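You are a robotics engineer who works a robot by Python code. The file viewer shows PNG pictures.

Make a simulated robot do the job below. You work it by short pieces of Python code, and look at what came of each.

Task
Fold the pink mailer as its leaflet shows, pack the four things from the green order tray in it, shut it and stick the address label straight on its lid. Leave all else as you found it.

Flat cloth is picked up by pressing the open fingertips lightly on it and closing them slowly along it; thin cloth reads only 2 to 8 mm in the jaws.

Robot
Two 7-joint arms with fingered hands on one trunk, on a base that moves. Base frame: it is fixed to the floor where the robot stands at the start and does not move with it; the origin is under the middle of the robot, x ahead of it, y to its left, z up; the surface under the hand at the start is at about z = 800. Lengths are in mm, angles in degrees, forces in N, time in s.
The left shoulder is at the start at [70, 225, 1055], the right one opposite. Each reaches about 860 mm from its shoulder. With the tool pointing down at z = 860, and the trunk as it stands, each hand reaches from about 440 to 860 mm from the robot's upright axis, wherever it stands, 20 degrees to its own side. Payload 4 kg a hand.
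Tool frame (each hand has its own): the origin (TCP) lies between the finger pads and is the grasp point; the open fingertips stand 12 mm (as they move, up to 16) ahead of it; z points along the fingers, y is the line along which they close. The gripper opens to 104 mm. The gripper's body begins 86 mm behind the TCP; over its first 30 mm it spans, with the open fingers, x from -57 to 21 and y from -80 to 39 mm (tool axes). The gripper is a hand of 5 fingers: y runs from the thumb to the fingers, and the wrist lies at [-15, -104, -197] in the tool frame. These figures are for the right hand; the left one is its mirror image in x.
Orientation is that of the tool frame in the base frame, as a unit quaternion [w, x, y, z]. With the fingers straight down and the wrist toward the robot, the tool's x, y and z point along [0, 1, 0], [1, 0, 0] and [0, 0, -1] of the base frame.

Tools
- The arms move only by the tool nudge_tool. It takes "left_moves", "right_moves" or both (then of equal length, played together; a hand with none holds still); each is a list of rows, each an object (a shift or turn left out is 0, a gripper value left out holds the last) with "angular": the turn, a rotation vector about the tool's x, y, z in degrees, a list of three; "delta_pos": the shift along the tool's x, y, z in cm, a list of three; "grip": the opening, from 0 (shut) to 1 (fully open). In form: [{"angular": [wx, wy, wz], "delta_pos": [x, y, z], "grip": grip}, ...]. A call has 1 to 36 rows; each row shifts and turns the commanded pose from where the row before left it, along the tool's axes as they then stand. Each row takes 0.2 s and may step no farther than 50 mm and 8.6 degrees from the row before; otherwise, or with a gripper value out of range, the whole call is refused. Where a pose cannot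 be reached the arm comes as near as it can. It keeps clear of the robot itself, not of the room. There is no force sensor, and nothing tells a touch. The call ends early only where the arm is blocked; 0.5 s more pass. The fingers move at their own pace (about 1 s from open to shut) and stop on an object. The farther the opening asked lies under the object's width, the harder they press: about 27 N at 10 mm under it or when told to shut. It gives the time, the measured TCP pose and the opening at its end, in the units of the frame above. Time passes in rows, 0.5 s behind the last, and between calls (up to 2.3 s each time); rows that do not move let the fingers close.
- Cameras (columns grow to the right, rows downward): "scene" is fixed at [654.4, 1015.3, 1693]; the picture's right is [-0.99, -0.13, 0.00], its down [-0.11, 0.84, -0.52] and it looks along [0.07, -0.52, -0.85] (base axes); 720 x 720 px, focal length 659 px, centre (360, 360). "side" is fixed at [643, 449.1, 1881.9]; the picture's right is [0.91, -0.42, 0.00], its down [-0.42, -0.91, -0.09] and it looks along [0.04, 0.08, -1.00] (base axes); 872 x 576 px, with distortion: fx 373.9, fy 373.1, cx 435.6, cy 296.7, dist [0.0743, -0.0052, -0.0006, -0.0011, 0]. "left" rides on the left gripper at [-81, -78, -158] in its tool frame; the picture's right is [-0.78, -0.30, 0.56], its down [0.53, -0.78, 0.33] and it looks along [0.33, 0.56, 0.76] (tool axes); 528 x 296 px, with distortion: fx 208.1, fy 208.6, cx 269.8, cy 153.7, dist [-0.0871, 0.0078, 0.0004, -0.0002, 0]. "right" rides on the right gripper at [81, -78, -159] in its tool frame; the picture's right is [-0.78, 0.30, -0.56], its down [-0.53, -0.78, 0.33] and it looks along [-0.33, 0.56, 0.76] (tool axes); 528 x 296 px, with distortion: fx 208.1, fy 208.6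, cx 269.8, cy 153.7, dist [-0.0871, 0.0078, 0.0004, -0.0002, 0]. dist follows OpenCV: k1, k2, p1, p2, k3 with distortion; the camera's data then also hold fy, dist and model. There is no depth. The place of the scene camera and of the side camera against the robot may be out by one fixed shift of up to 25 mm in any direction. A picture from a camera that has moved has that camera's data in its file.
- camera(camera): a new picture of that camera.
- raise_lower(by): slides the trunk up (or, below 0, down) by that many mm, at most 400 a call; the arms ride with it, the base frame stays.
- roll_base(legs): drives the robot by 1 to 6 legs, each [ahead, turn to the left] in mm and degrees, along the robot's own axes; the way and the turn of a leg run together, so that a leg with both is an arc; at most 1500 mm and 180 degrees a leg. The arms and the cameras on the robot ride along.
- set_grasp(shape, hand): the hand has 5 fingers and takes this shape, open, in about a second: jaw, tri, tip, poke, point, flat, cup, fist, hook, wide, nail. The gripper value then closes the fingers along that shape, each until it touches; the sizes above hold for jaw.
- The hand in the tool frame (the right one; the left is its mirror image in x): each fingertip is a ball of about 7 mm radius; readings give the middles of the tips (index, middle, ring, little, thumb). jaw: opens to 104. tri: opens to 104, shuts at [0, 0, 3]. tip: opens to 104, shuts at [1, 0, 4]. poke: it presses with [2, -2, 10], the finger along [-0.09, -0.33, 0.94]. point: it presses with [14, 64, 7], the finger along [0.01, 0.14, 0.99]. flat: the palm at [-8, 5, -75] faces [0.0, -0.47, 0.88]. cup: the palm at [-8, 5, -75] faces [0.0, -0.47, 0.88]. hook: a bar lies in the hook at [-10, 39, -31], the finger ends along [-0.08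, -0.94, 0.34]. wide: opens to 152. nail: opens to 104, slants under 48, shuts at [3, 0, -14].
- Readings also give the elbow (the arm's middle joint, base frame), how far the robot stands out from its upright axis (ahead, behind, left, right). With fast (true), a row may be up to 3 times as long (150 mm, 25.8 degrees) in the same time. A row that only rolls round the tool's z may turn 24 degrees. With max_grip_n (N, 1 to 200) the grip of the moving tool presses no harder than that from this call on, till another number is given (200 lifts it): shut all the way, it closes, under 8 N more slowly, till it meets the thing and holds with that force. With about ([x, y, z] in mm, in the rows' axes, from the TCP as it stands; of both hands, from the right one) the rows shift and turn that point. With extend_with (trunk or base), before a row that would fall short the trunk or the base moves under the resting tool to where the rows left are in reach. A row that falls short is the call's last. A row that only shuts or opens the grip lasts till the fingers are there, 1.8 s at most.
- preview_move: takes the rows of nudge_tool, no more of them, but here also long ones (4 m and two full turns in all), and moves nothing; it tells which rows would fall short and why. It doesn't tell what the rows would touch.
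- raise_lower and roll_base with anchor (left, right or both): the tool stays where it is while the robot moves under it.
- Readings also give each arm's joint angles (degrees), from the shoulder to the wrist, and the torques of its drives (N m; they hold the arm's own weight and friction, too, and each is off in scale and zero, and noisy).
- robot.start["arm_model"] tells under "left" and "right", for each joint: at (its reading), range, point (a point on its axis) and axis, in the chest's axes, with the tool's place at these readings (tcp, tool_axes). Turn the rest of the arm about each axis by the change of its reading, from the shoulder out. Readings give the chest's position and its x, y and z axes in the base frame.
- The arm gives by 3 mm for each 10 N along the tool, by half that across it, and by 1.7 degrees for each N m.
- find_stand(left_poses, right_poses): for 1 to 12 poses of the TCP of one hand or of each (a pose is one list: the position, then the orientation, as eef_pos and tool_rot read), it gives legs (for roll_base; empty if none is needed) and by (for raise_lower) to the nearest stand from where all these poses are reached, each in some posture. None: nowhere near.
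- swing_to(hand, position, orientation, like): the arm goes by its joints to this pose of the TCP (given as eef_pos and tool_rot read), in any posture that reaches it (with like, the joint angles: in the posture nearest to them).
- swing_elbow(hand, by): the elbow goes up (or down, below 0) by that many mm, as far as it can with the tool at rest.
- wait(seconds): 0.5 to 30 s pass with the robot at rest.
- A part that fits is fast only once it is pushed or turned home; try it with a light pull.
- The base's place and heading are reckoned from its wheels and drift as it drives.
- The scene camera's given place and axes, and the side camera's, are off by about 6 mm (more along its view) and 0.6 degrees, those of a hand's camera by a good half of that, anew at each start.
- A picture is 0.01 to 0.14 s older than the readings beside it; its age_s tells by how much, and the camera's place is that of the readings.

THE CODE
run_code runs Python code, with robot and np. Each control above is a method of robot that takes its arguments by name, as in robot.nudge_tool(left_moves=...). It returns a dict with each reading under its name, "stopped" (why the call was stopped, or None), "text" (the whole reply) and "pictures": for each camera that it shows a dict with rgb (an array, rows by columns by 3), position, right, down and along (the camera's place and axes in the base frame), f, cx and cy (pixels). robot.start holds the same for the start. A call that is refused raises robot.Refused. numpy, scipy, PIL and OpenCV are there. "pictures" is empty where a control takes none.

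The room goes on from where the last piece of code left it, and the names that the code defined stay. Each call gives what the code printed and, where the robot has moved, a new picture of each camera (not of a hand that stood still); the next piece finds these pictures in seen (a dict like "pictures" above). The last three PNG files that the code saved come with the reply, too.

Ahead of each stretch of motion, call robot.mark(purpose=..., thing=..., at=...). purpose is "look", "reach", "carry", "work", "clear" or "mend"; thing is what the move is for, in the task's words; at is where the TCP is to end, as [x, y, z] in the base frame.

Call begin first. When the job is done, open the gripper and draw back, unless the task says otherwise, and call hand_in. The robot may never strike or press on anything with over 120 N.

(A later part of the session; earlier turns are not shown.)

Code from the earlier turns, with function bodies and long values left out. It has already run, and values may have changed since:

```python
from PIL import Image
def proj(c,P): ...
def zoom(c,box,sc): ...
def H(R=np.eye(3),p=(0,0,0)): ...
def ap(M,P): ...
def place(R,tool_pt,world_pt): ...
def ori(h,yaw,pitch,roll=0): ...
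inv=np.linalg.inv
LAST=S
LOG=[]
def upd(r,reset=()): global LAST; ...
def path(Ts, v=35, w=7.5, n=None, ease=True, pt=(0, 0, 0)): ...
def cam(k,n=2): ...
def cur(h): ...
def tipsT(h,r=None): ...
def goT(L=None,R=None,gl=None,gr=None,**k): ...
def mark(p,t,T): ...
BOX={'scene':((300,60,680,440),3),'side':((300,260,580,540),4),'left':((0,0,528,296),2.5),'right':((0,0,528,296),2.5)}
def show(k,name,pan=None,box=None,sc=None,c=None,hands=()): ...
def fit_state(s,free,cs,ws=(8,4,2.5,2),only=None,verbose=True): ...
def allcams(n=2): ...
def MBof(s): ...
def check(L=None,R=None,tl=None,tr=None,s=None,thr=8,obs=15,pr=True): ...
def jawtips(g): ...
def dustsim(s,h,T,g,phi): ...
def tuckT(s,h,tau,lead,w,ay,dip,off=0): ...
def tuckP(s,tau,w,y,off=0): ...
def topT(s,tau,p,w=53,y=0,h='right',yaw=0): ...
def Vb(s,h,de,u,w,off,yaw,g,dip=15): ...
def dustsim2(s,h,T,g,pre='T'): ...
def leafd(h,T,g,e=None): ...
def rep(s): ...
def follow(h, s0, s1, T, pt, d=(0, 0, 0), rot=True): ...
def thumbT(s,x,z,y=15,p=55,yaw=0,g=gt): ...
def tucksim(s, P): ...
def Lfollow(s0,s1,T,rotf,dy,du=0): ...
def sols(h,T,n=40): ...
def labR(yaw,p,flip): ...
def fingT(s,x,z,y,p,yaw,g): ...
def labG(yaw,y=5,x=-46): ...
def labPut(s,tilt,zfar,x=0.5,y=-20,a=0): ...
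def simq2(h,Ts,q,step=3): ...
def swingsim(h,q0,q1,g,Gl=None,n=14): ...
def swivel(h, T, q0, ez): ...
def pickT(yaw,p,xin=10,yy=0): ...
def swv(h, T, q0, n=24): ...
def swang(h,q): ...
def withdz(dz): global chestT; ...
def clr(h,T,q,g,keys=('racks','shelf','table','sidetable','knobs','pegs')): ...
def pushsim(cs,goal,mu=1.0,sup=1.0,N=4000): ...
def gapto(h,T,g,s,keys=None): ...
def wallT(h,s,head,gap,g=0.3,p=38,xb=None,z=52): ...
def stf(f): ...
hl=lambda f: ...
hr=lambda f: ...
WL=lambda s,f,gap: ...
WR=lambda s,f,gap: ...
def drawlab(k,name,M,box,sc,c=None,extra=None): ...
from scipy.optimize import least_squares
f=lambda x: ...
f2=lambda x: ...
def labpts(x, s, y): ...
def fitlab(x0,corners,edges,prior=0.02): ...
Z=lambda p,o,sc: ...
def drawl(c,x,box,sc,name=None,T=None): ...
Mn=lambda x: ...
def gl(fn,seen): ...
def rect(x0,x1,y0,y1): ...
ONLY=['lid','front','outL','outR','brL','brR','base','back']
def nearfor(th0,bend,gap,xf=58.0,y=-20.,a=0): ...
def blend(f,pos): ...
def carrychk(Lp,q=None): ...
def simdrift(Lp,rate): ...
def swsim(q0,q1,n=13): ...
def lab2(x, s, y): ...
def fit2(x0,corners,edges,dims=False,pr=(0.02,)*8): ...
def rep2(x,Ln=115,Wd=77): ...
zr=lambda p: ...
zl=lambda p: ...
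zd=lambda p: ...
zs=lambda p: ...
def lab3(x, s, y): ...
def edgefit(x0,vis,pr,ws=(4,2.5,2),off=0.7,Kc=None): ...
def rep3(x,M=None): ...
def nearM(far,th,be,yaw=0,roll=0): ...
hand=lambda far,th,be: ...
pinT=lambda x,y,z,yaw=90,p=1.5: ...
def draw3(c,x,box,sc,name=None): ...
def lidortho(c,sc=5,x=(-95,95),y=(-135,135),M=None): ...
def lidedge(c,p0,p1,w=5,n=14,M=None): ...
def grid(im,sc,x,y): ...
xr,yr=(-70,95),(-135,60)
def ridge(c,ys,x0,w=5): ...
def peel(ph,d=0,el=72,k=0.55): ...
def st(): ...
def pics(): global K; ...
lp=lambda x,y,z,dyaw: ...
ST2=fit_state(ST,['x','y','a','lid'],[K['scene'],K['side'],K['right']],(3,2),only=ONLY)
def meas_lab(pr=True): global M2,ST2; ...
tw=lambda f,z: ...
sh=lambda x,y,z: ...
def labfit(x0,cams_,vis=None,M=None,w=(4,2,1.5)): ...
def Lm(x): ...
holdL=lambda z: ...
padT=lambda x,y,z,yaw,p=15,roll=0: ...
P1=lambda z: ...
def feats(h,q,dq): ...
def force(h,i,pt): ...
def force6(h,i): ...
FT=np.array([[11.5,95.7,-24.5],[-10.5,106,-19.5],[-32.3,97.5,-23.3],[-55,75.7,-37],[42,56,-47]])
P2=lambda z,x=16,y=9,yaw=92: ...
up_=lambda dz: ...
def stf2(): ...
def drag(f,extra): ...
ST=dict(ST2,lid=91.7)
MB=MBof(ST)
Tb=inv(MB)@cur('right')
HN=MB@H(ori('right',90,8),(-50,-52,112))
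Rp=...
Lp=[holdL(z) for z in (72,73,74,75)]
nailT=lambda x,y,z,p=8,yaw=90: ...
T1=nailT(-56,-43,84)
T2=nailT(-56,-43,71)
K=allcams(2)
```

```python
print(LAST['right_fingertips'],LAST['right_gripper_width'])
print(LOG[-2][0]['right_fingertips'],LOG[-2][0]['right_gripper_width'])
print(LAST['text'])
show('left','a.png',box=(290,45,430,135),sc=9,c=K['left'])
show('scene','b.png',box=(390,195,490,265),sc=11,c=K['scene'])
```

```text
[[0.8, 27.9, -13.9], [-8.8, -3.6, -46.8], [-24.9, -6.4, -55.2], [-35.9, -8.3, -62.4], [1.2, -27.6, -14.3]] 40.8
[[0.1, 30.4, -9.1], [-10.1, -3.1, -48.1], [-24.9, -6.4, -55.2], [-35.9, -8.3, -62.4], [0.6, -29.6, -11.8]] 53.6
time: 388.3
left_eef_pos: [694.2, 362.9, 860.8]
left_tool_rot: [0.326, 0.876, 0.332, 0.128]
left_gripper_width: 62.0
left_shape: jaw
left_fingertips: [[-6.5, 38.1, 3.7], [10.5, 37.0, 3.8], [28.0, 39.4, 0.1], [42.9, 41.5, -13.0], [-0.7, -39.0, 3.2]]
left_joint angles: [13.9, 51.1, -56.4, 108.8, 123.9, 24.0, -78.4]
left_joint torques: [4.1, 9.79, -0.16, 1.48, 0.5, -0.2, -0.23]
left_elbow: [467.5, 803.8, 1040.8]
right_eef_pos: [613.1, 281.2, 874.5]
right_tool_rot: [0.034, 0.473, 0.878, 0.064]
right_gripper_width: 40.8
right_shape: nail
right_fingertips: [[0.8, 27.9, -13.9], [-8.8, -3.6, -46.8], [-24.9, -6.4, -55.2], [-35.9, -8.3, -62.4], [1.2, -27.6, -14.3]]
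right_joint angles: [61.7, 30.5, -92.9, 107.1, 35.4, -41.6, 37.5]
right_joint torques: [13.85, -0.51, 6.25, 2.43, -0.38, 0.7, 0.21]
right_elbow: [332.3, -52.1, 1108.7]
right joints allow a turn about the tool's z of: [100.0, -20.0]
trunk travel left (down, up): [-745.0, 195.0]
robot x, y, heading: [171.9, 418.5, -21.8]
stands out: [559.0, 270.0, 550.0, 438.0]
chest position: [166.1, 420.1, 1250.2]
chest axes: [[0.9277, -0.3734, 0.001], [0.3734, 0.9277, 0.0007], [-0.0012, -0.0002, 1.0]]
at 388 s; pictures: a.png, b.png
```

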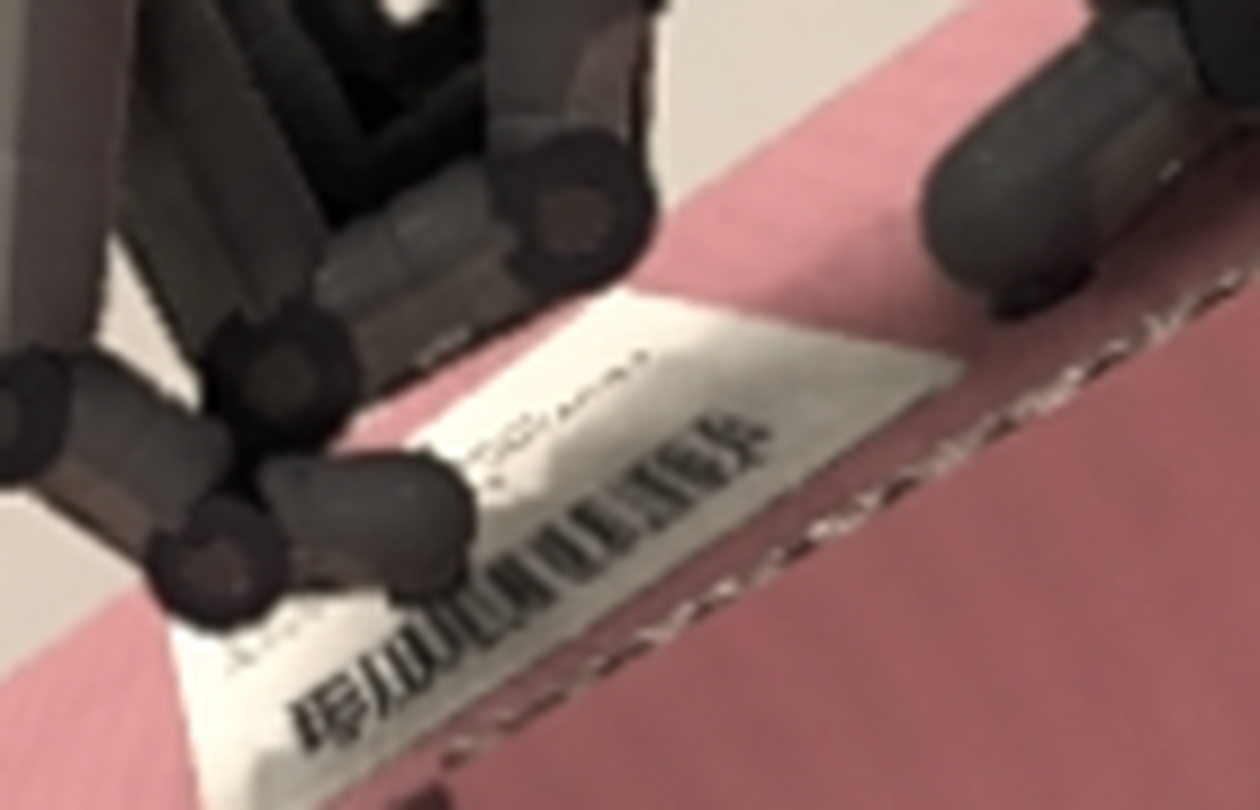

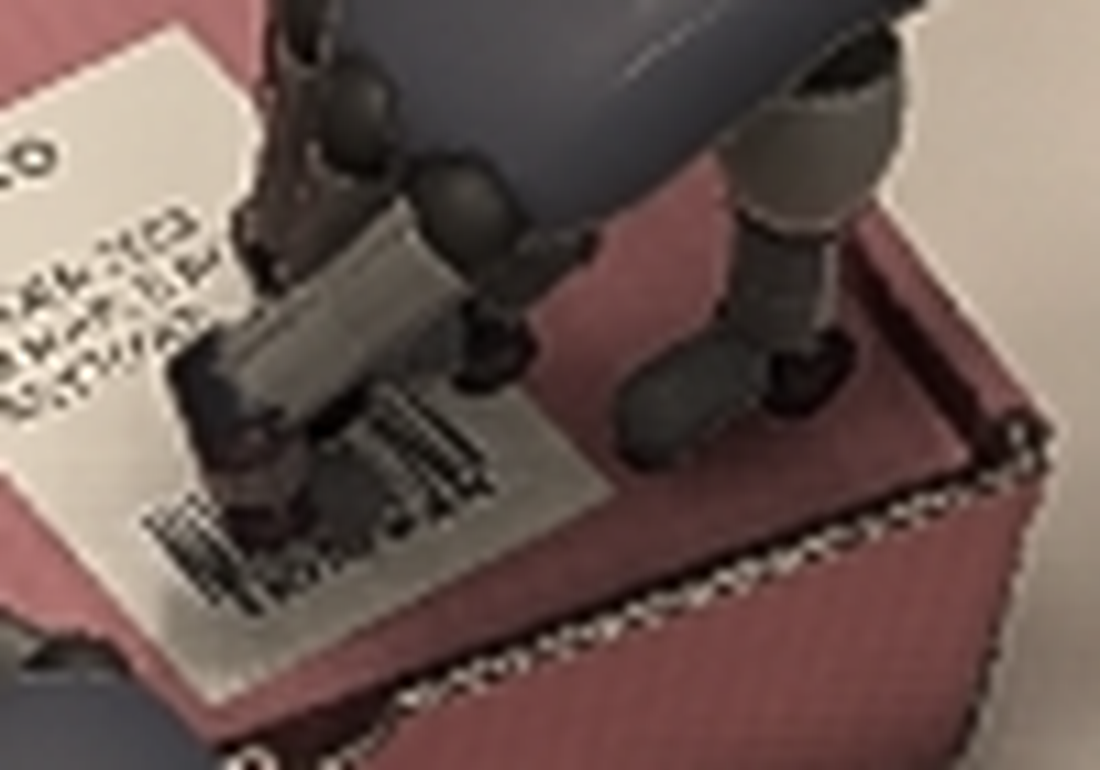

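```python
T3=nailT(-55,-43,67,p=6)
mark('mend','address label: thumbnail on the lid beside its tab',T3)
r=goT(R=path([cur('right'),T3],v=3)+[T3])
stf2(); print(LAST['right_fingertips'],LAST['right_gripper_width'])
K=allcams(2)
show('left','a.png',box=(290,45,430,135),sc=9,c=K['left'])
show('scene','b.png',box=(390,195,490,265),sc=11,c=K['scene'])
```

```text
right give [-2.2  1.9  5.4] [ 0.11 -0.23  0.07] F [-1.4  0.7 -4.6] [-0.36  0.06 -0.16  0.18 -0.11  0.04  0.04]
left give [1.1 0.  7.6] [ 0.66 -1.09  0.34] F [ -7.9  -1.2 -10.8] [-0.47 -0.67 -0.53  0.16  0.08  0.17  0.02]
[[-58.1 -14.9  89.2]
 [-48.5 -49.7 118.6]
 [-32.5 -53.3 126.7]
 [-21.5 -56.  133.7]
 [-57.9 -71.   85.1]]
[[0.8, 27.9, -13.9], [-8.8, -3.6, -46.8], [-24.9, -6.4, -55.2], [-35.9, -8.3, -62.4], [0.7, -28.4, -15.8]] 41.1
at 390 s; pictures: scene, side, a.png, b.png
```

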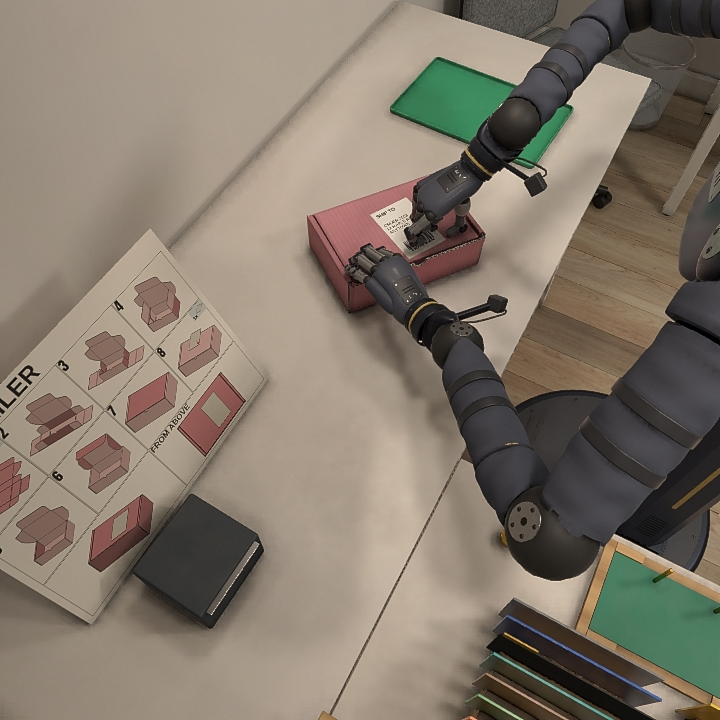

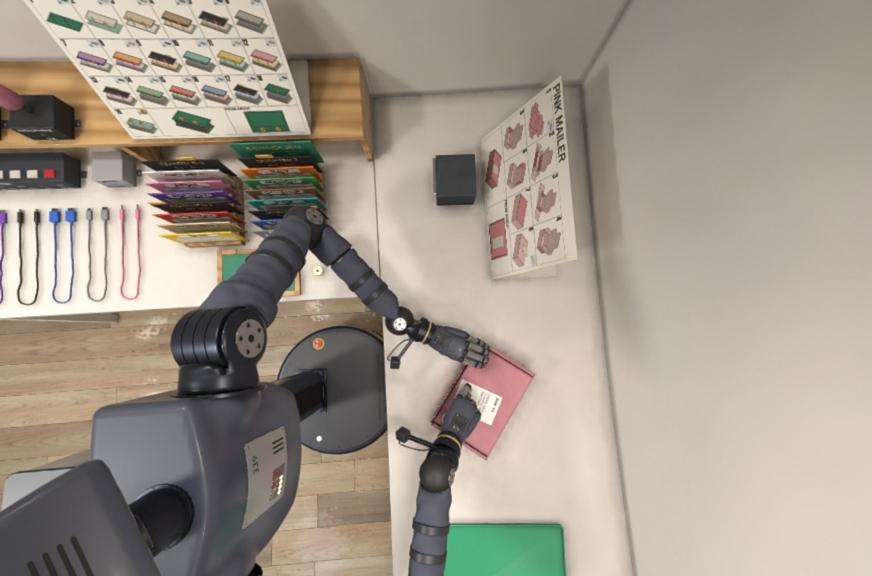

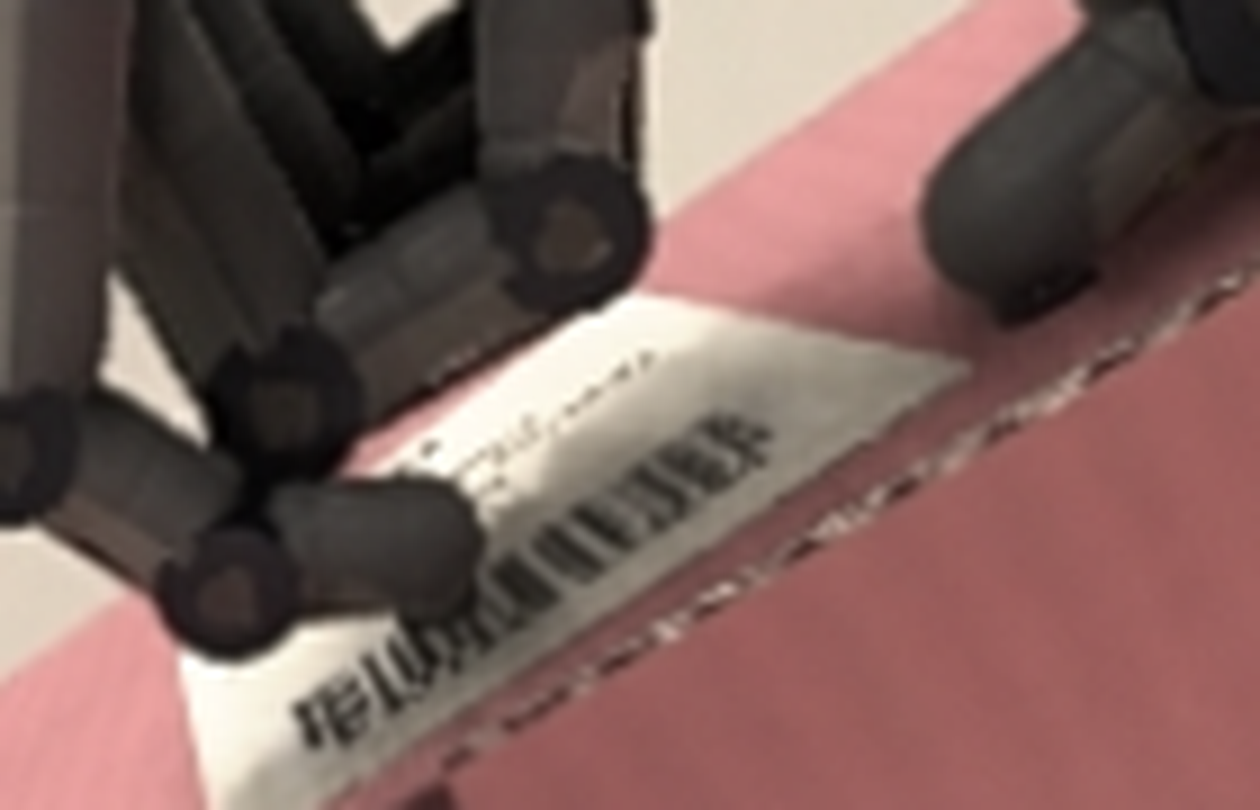

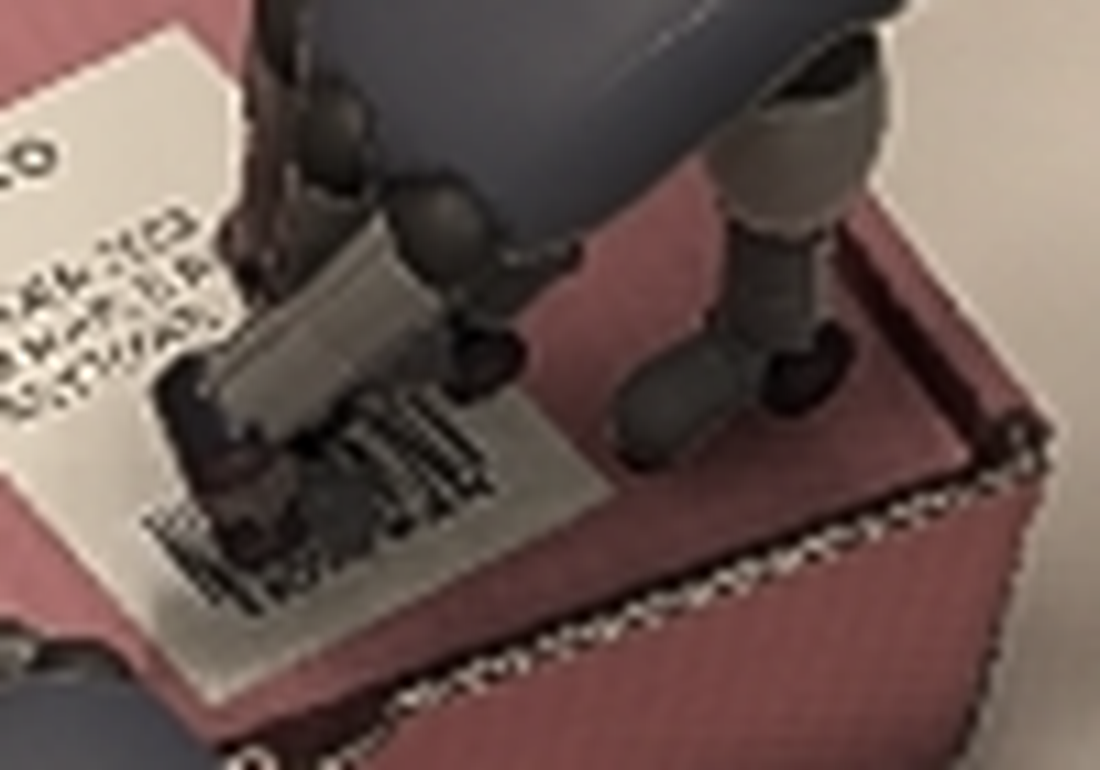

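```python
T4=nailT(-55,-23,67,p=6)
mark('mend','address label: push its tab edge with the thumbnail',T4)
r=goT(R=path([cur('right'),T4],v=2.5)+[T4])
stf2(); print(LAST['right_fingertips'],LAST['right_gripper_width'])
K=allcams(2)
show('left','a.png',box=(290,45,430,135),sc=9,c=K['left'])
show('scene','b.png',box=(360,185,490,275),sc=9,c=K['scene'])
show('right','c.png',box=(180,110,360,290),sc=6,c=K['right'])
```

```text
right give [-2.3  1.3  4.9] [-0.16  0.28  0.04] F [-0.7  3.8 -4.1] [-1.52  0.48  0.17  0.27 -0.32  0.17  0.05]
left give [0.5 1.8 8.3] [ 0.58 -1.07  0.54] F [ -4.4  -3.5 -12.4] [-0.9  -1.15 -0.51  0.17 -0.04  0.27  0.11]
[[-58.    4.6  88.6]
 [-48.3 -30.1 118. ]
 [-32.1 -33.7 126. ]
 [-21.1 -36.3 133. ]
 [-58.3 -49.2  84.5]]
[[0.8, 27.9, -13.9], [-8.8, -3.6, -46.8], [-24.9, -6.4, -55.2], [-35.9, -8.3, -62.4], [1.1, -26.0, -15.3]] 41.7
at 392 s; pictures: scene, right, side, a.png, b.png, c.png
```

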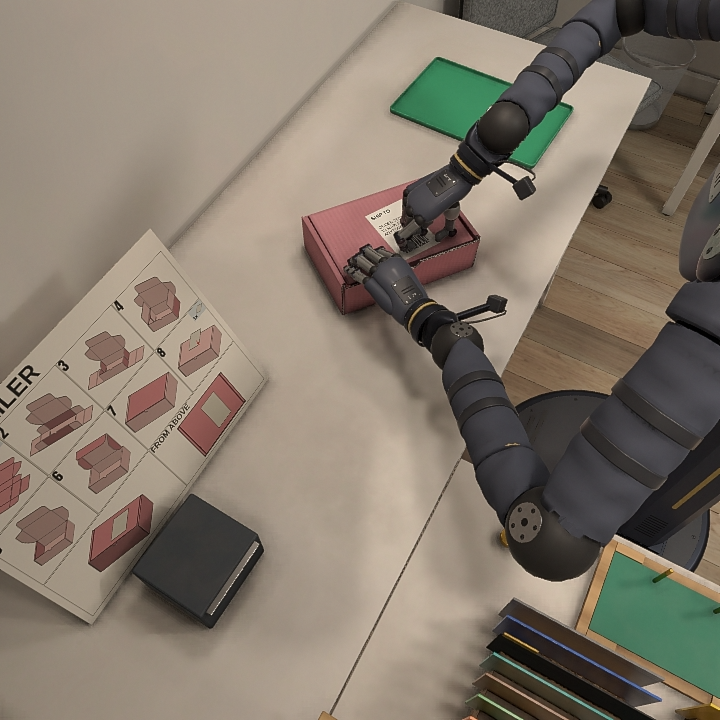

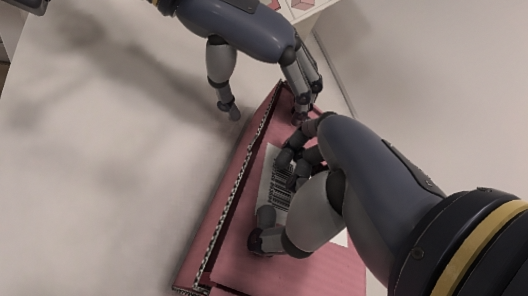

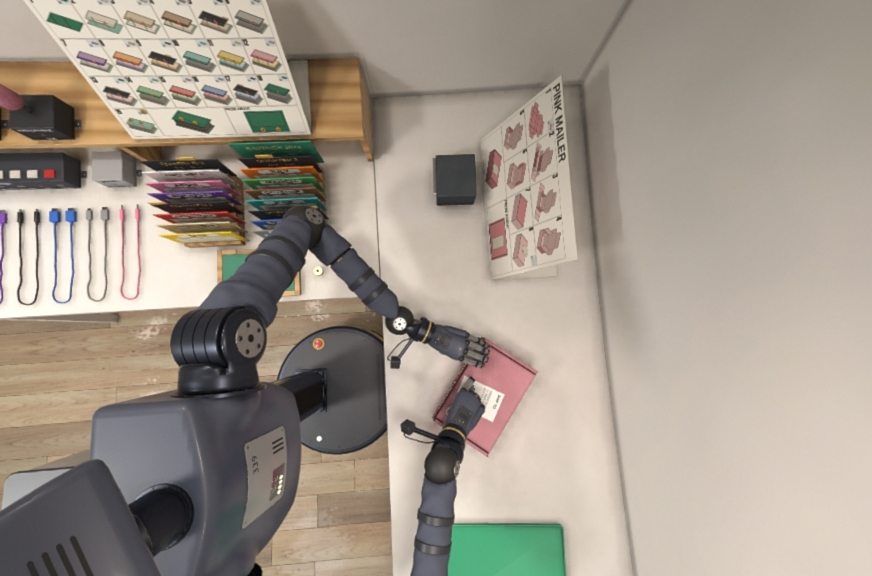

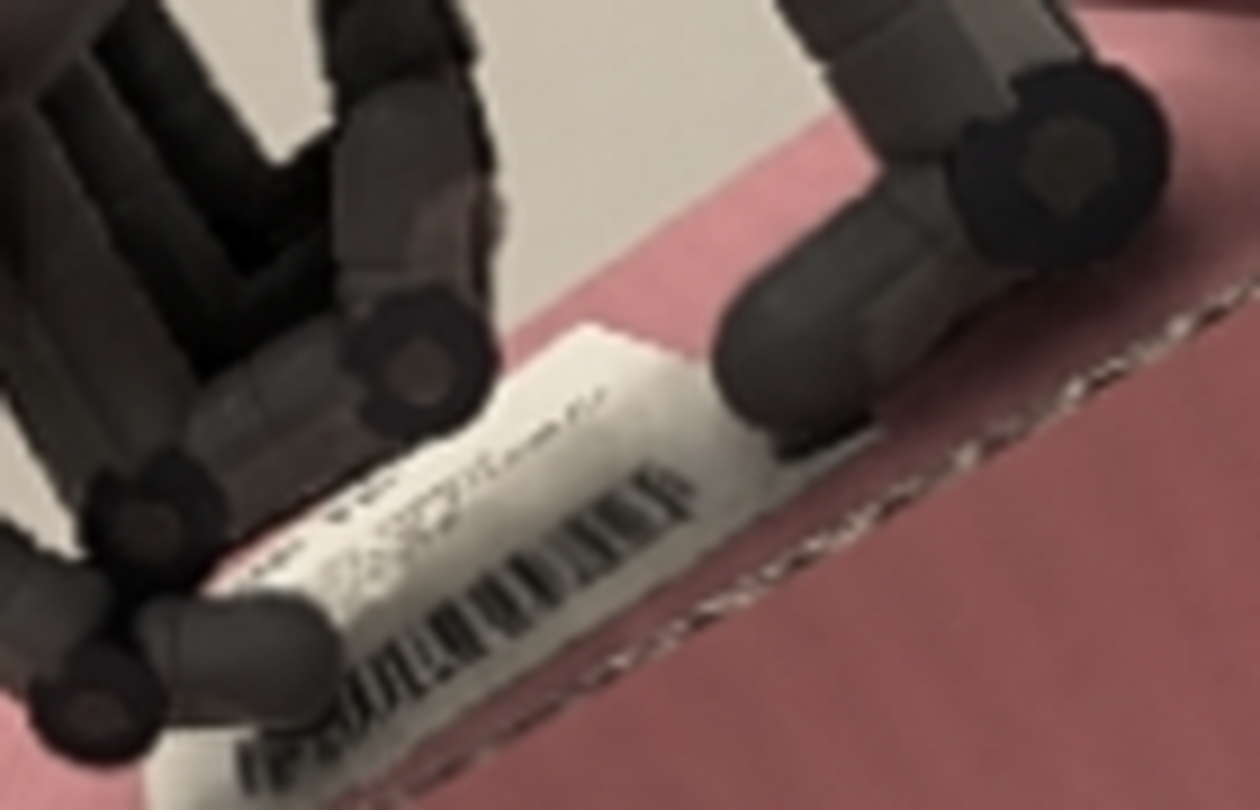

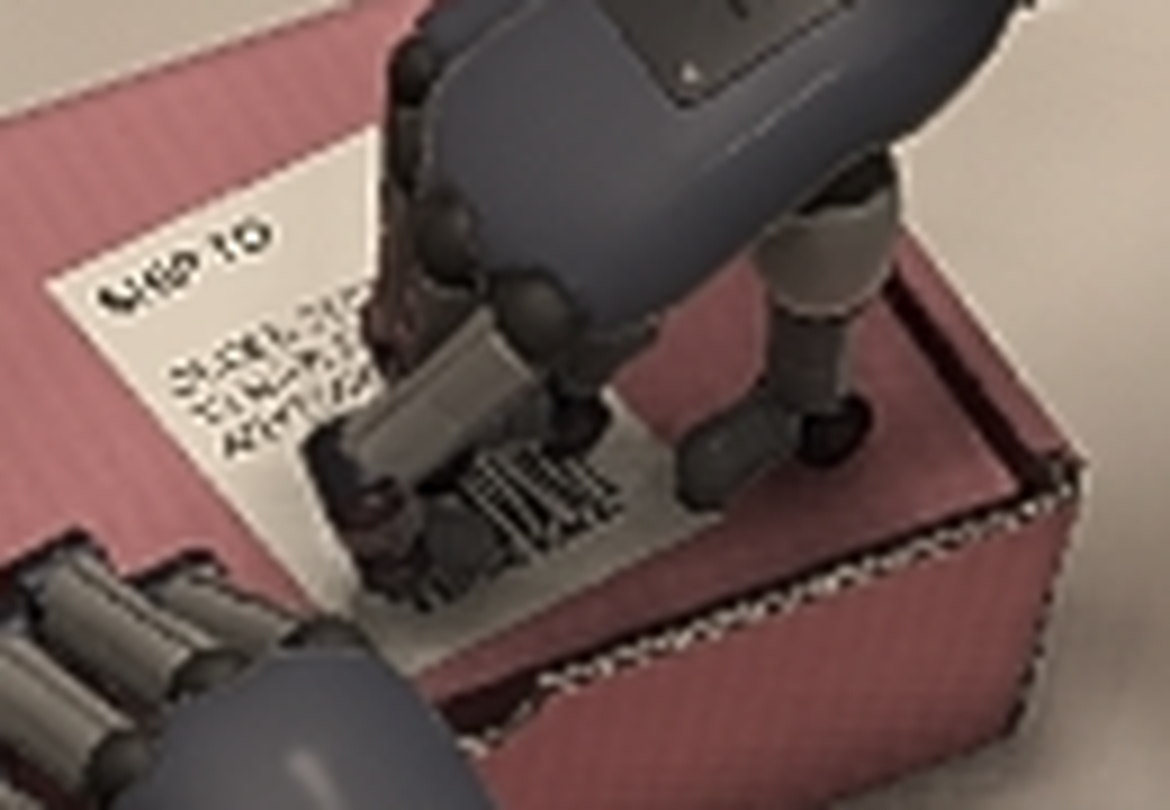

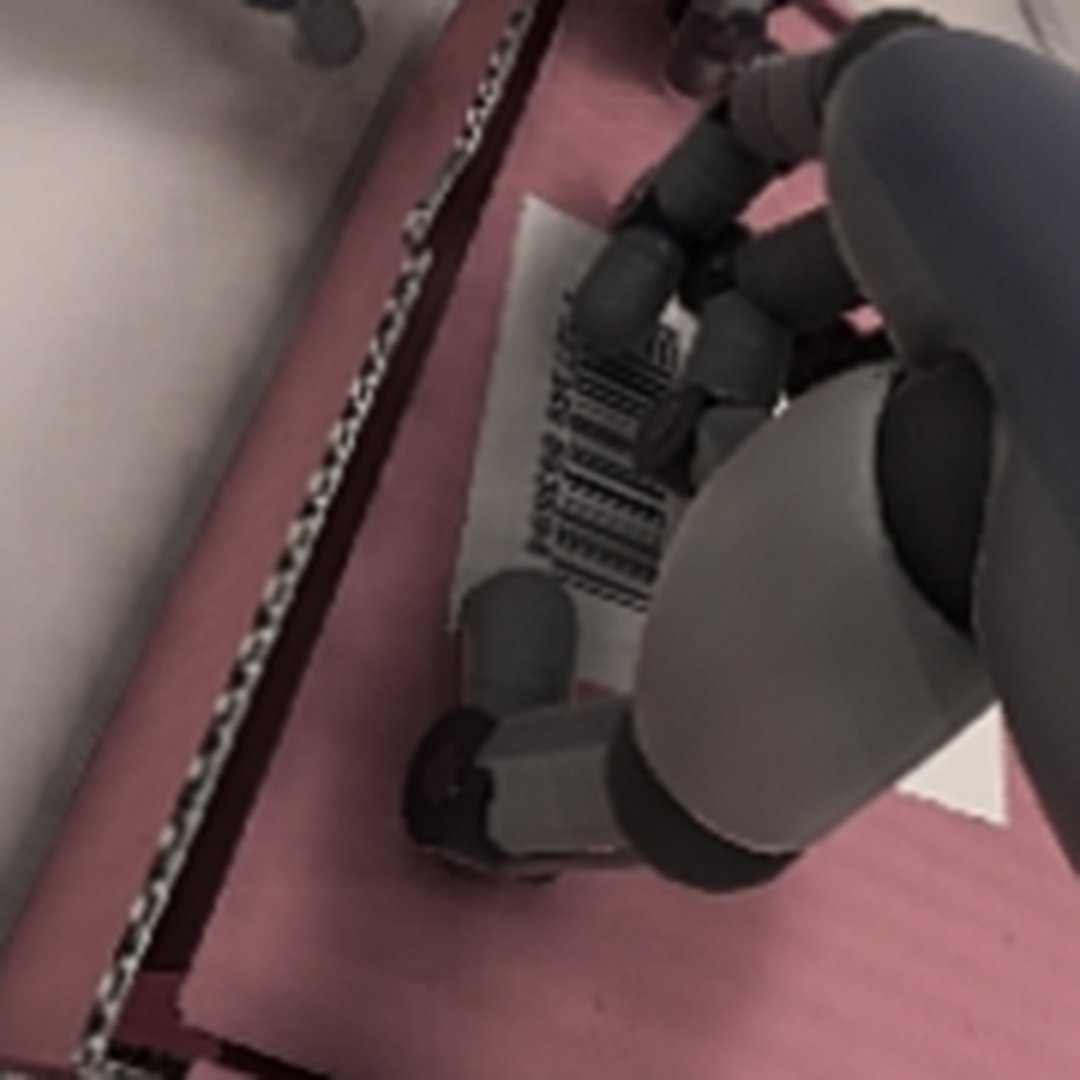

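```python
ST_old=dict(ST); MB_old=MB.copy()
d=MB[:3,:3]@np.array([0,10.,0]); S0=dict(ST); S0['x']+=d[0]; S0['y']+=d[1]
ST2=fit_state(S0,['x','y','a'],[K['scene'],K['side'],K['right']],(5,3,2),only=ONLY); M2=MBof(ST2)
print({k:round(ST2[k],1) for k in('x','y','a','lid')}, (inv(MB)@M2)[:3,3].round(1))
print(labfit((-13,-17,7.7),['scene'],M=M2)); print(labfit((-13,-17,7.7),['side'],M=M2))
Image.fromarray(grid(lidortho(K['right'],6,xr,yr,M2),6,xr,yr)).save('a.png'); Image.fromarray(grid(lidortho(K['scene'],6,xr,yr,M2),6,xr,yr)).save('b.png')
Kh=cam('left',6); show('left','c.png',box=(360,65,410,105),sc=24,c=Kh)
print(ap(inv(M2),tipsT('right')).round(1)); print(ap(inv(M2),tipsT('left')).round(1))
```

```text
{'x': (271.0, 0.1), 'y': (11.8, 0.1), 'a': (-35.9, 0.1)} n [292, 236, 184] med 0.25
{'x': 271.0, 'y': 11.8, 'a': -35.9, 'lid': 91.7} [0.1 9.2 0. ]
['scene'] label [-13.25 -16.82   7.31] n 38 med 0.2
[-13.24996144 -16.81622281   7.30802172]
['side'] label [-12.57 -17.15   7.37] n 41 med 0.32
[-12.57258783 -17.14969464   7.37429553]
[[-58.1  -5.1  88.6]
 [-48.1 -39.7 118. ]
 [-31.9 -43.2 126. ]
 [-20.8 -45.7 133. ]
 [-57.9 -58.9  84.5]]
[[ -51.5   64.    83.9]
 [ -56.    80.2   83.1]
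 [ -59.1   97.6   87.5]
 [ -68.4  111.1   98.8]
 [-111.    60.7   33.3]]
at 392 s; pictures: a.png, b.png, c.png
```

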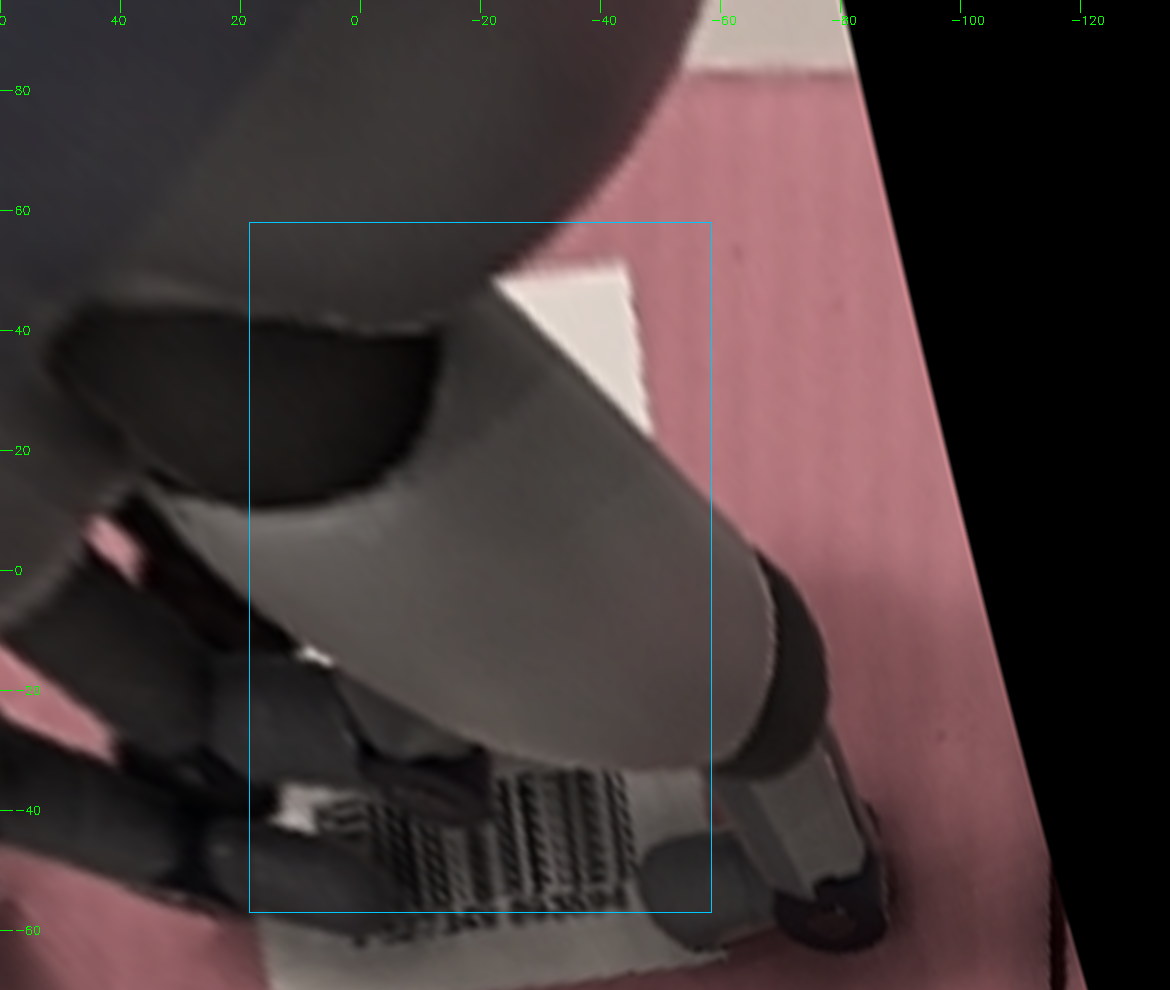

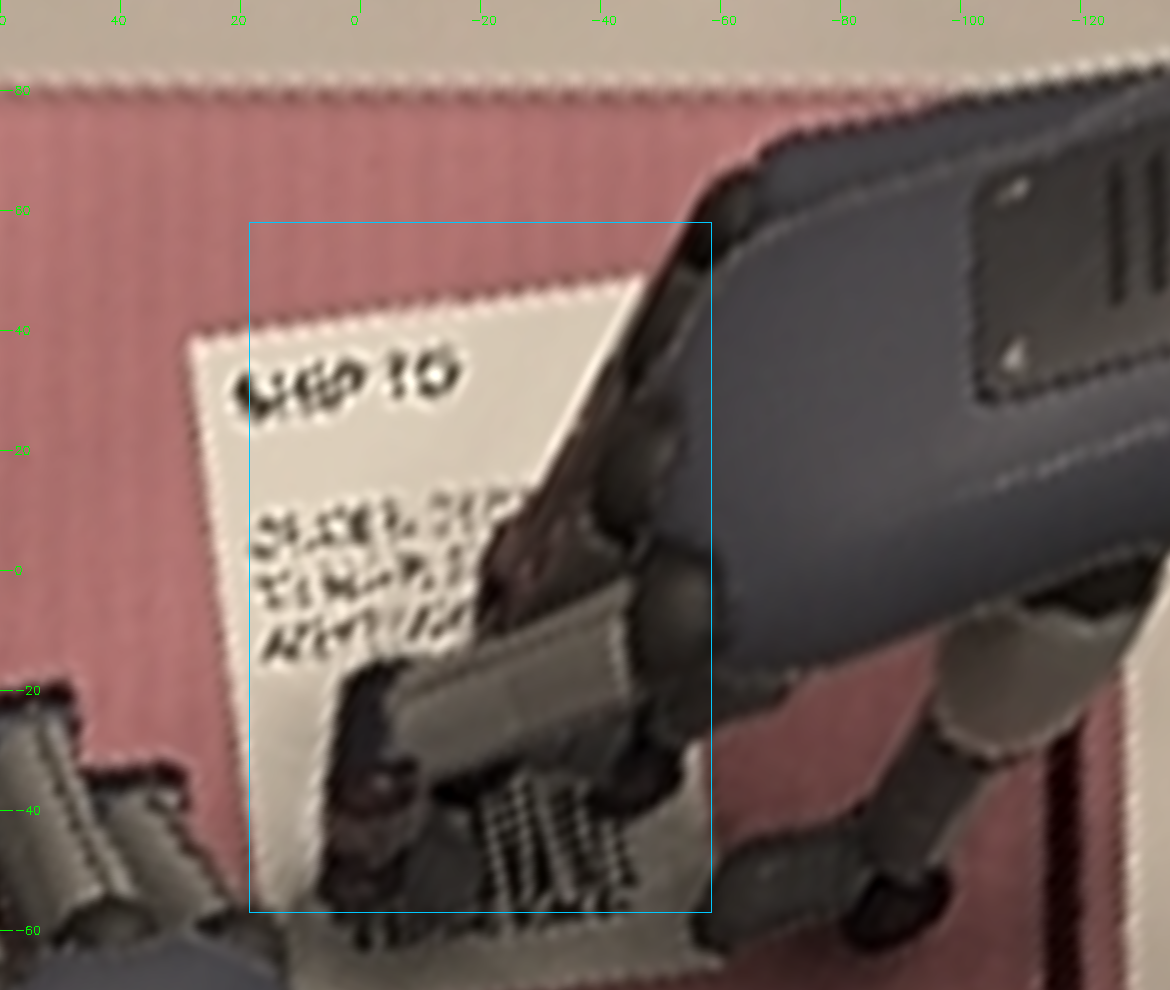

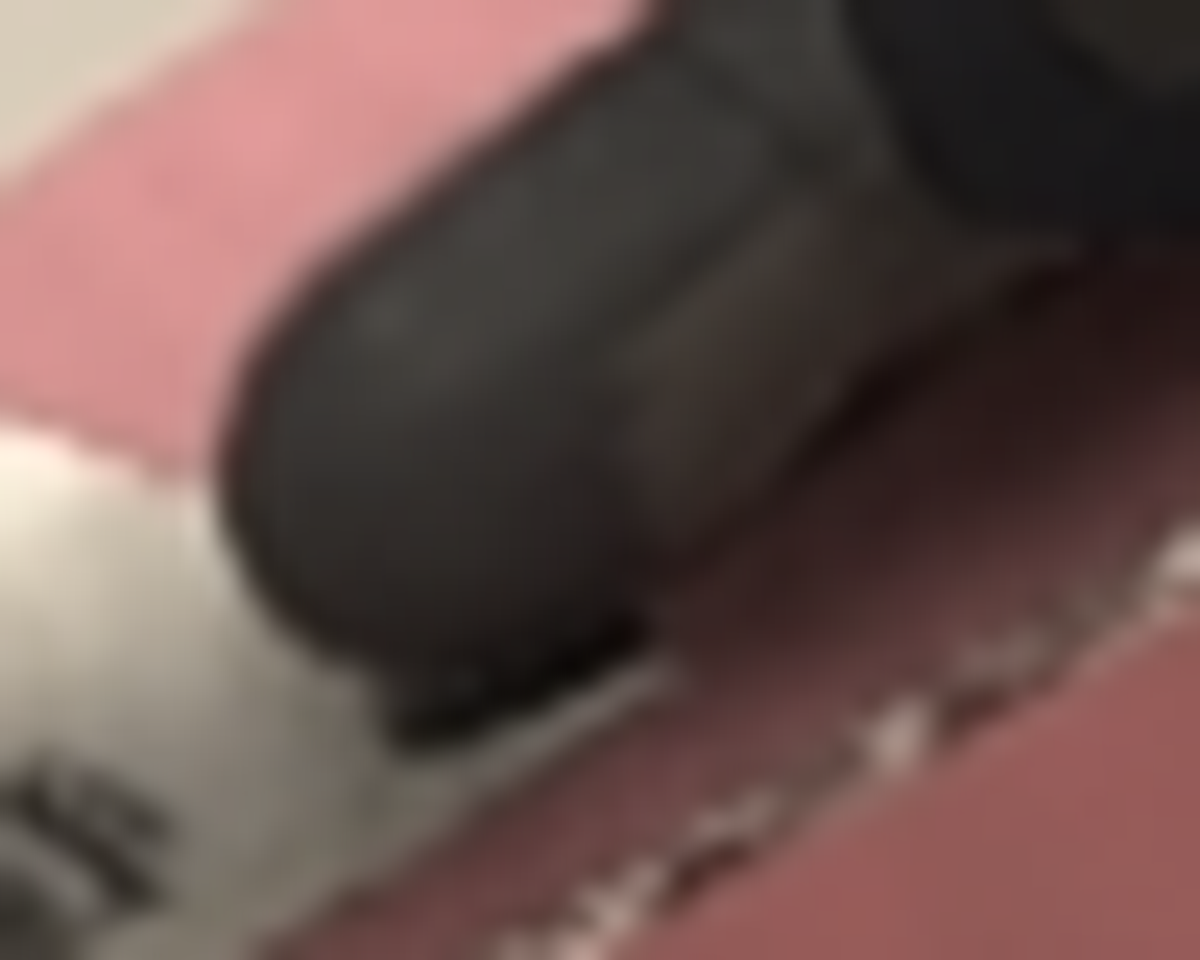

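```python
ST=dict(ST2); MB=MBof(ST)
C0=cur('right'); 
thT=lambda x,y,z,p=6,yaw=88,tip=(0.5,-37.5,-8):MB@place(ori('right',yaw,p),tip,(x,y,z))
Tup=H(np.eye(3),(0,0,9))@C0
T5=thT(-56,-73,90)
print(ap(inv(MB),C0[:3,3]).round(1),ap(inv(MB),T5[:3,3]).round(1))
```

```text
[-54.8 -32.7  67. ] [-54.2 -34.9  86. ]
at 392 s; pictures: none, as the robot has not moved
```

```python
Tup=H(np.eye(3),(0,0,15))@C0
T5=thT(-56,-73,91)
mark('mend','address label: thumbnail back behind its tab',T5)
P=path([C0,Tup,T5],v=6)+[T5,T5]
r=goT(R=P,gr=[0.4]+[0.58]*(len(P)-1))
stf2(); print(LAST['right_fingertips'],LAST['right_gripper_width'])
K=allcams(3)
show('left','a.png',box=(350,35,450,115),sc=12,c=K['left'])
show('scene','b.png',box=(360,185,490,275),sc=9,c=K['scene'])
```

```text
right give [-1.5  1.   1.4] [ 0.21 -0.06  0.31] F [-0.8 -3.1  1.2] [-1.11 -0.03  0.18  0.55 -0.25  0.    0.1 ]
left give [-0.5  1.1  9.3] [ 0.72 -1.14  0.51] F [ -0.6  -2.3 -12. ] [-0.77 -1.05 -0.63  0.21  0.05  0.25  0.06]
[[-54.3   1.7  97.3]
 [-47.2 -42.8 134.5]
 [-31.2 -47.  142.6]
 [-20.3 -50.  149.6]
 [-56.6 -73.2  90.3]]
[[-0.3, 36.4, -5.0], [-8.8, -3.6, -46.8], [-24.9, -6.4, -55.2], [-35.9, -8.3, -62.4], [-0.2, -38.8, -6.1]] 59.9
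at 394 s; pictures: scene, right, side, a.png, b.png
```

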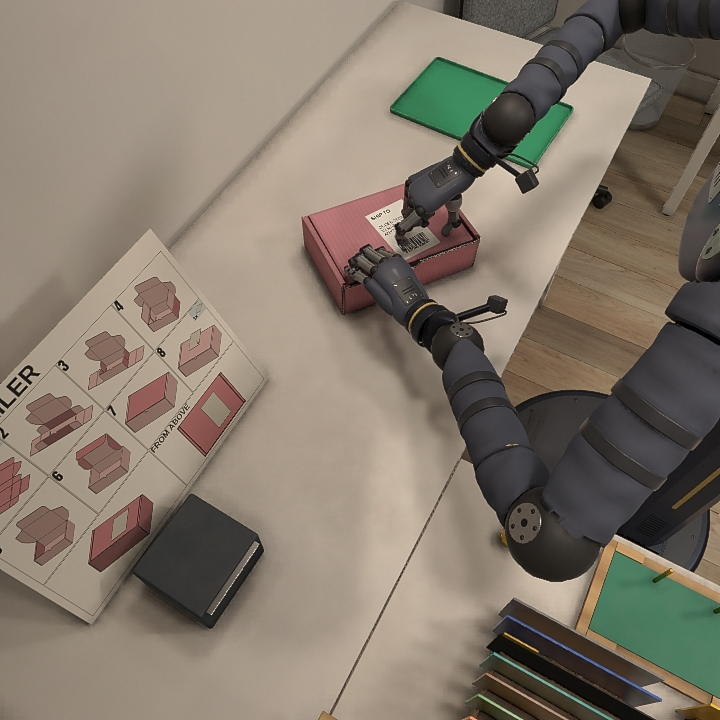

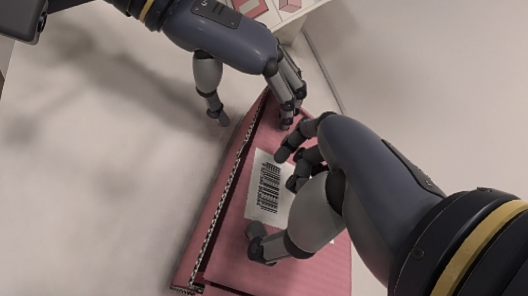

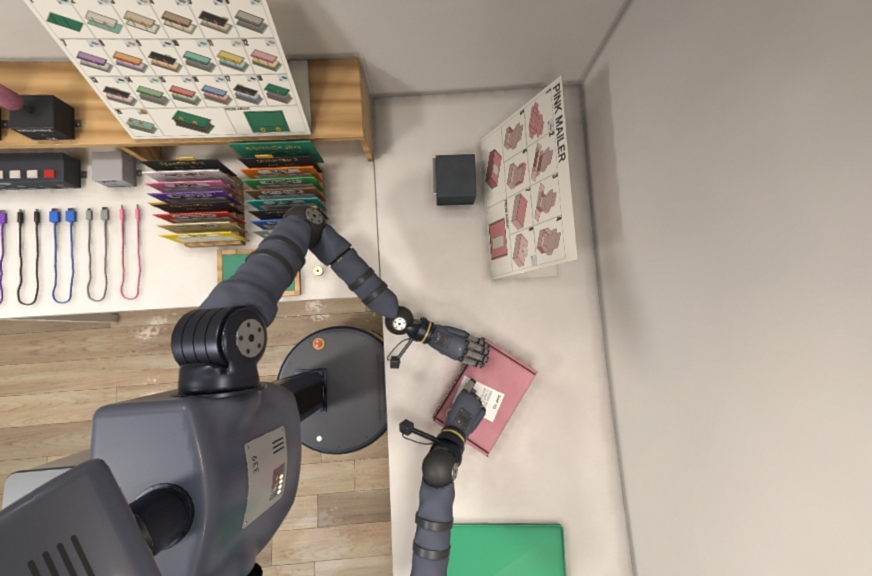

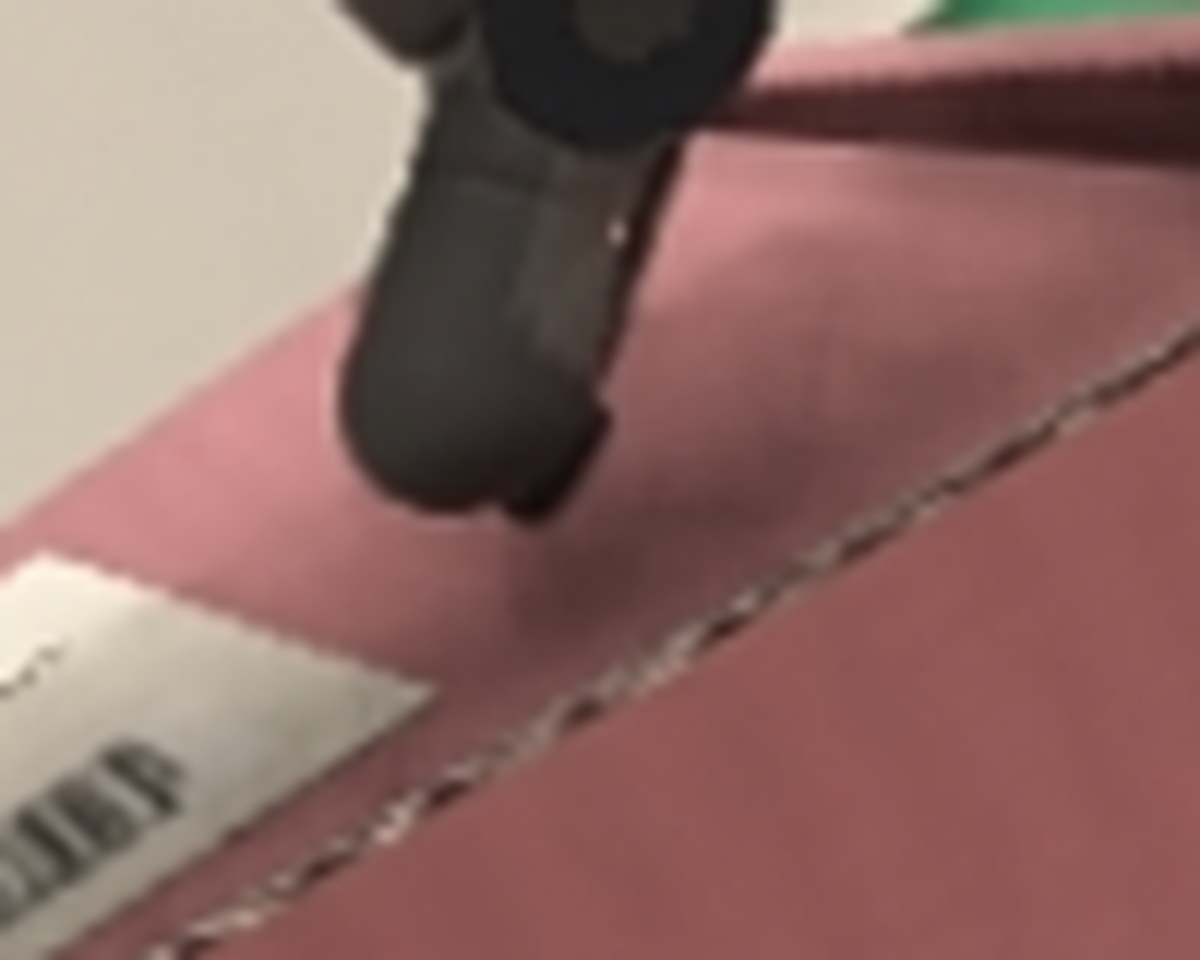

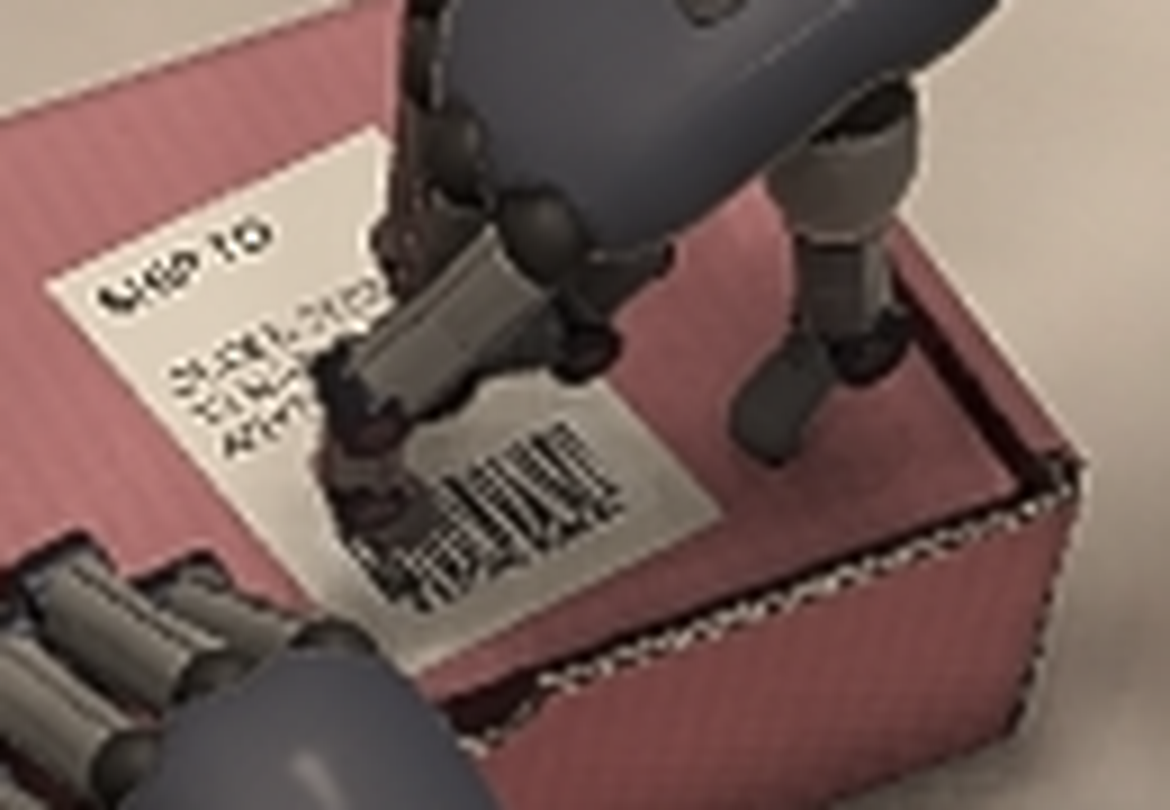

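```python
print([n for n in ('ray','unproj','hit','back','tri') if n in globals()])
def rayB(c,uv):
    Kc=np.array([[c['f'],0,c['cx']],[0,c.get('fy',c['f']),c['cy']],[0,0,1.]])
    # invert proj numerically
    def hitx(x0):
        s=least_squares(lambda q:(proj(c,ap(MB,np.array([[x0,q[0],q[1]]])))[0]-uv),[-60,80.]); return np.r_[x0,s.x]
    return hitx
for c_,pts in ((K['left'],[(394.6-.5,78.5-.5),(400.8-.5,70.0-.5)]),(Kh,[(377.1-.5,96-.5),(387.1-.5,90.8-.5)])):
    for dx in (0,1.5):
        a_=rayB(c_,np.array(pts[0]))(-61.5); b_=rayB(c_,np.array(pts[1]))(-61.5+dx); d=b_-a_
        print(a_.round(1),b_.round(1),'len',np.linalg.norm(d).round(1),'nose-down',np.degrees(np.arctan2(d[2],np.hypot(d[0],d[1]))).round(1))
print(rayB(K['left'],np.array([350+440/12-.5,35+688/12-.5]))(-65.2).round(1))
```

```text
['ray', 'back', 'tri']
[-61.5 -69.8  81. ] [-61.5 -76.2  83.9] len 7.0 nose-down 24.6
[-61.5 -69.8  81. ] [-60.  -76.5  83.6] len 7.3 nose-down 20.6
[-61.5 -52.2  77.7] [-61.5 -60.1  77. ] len 7.9 nose-down -5.2
[-61.5 -52.2  77.7] [-60.  -60.3  76.6] len 8.3 nose-down -7.9
[-65.2 -60.   76.1]
at 394 s; pictures: none, as the robot has not moved
```

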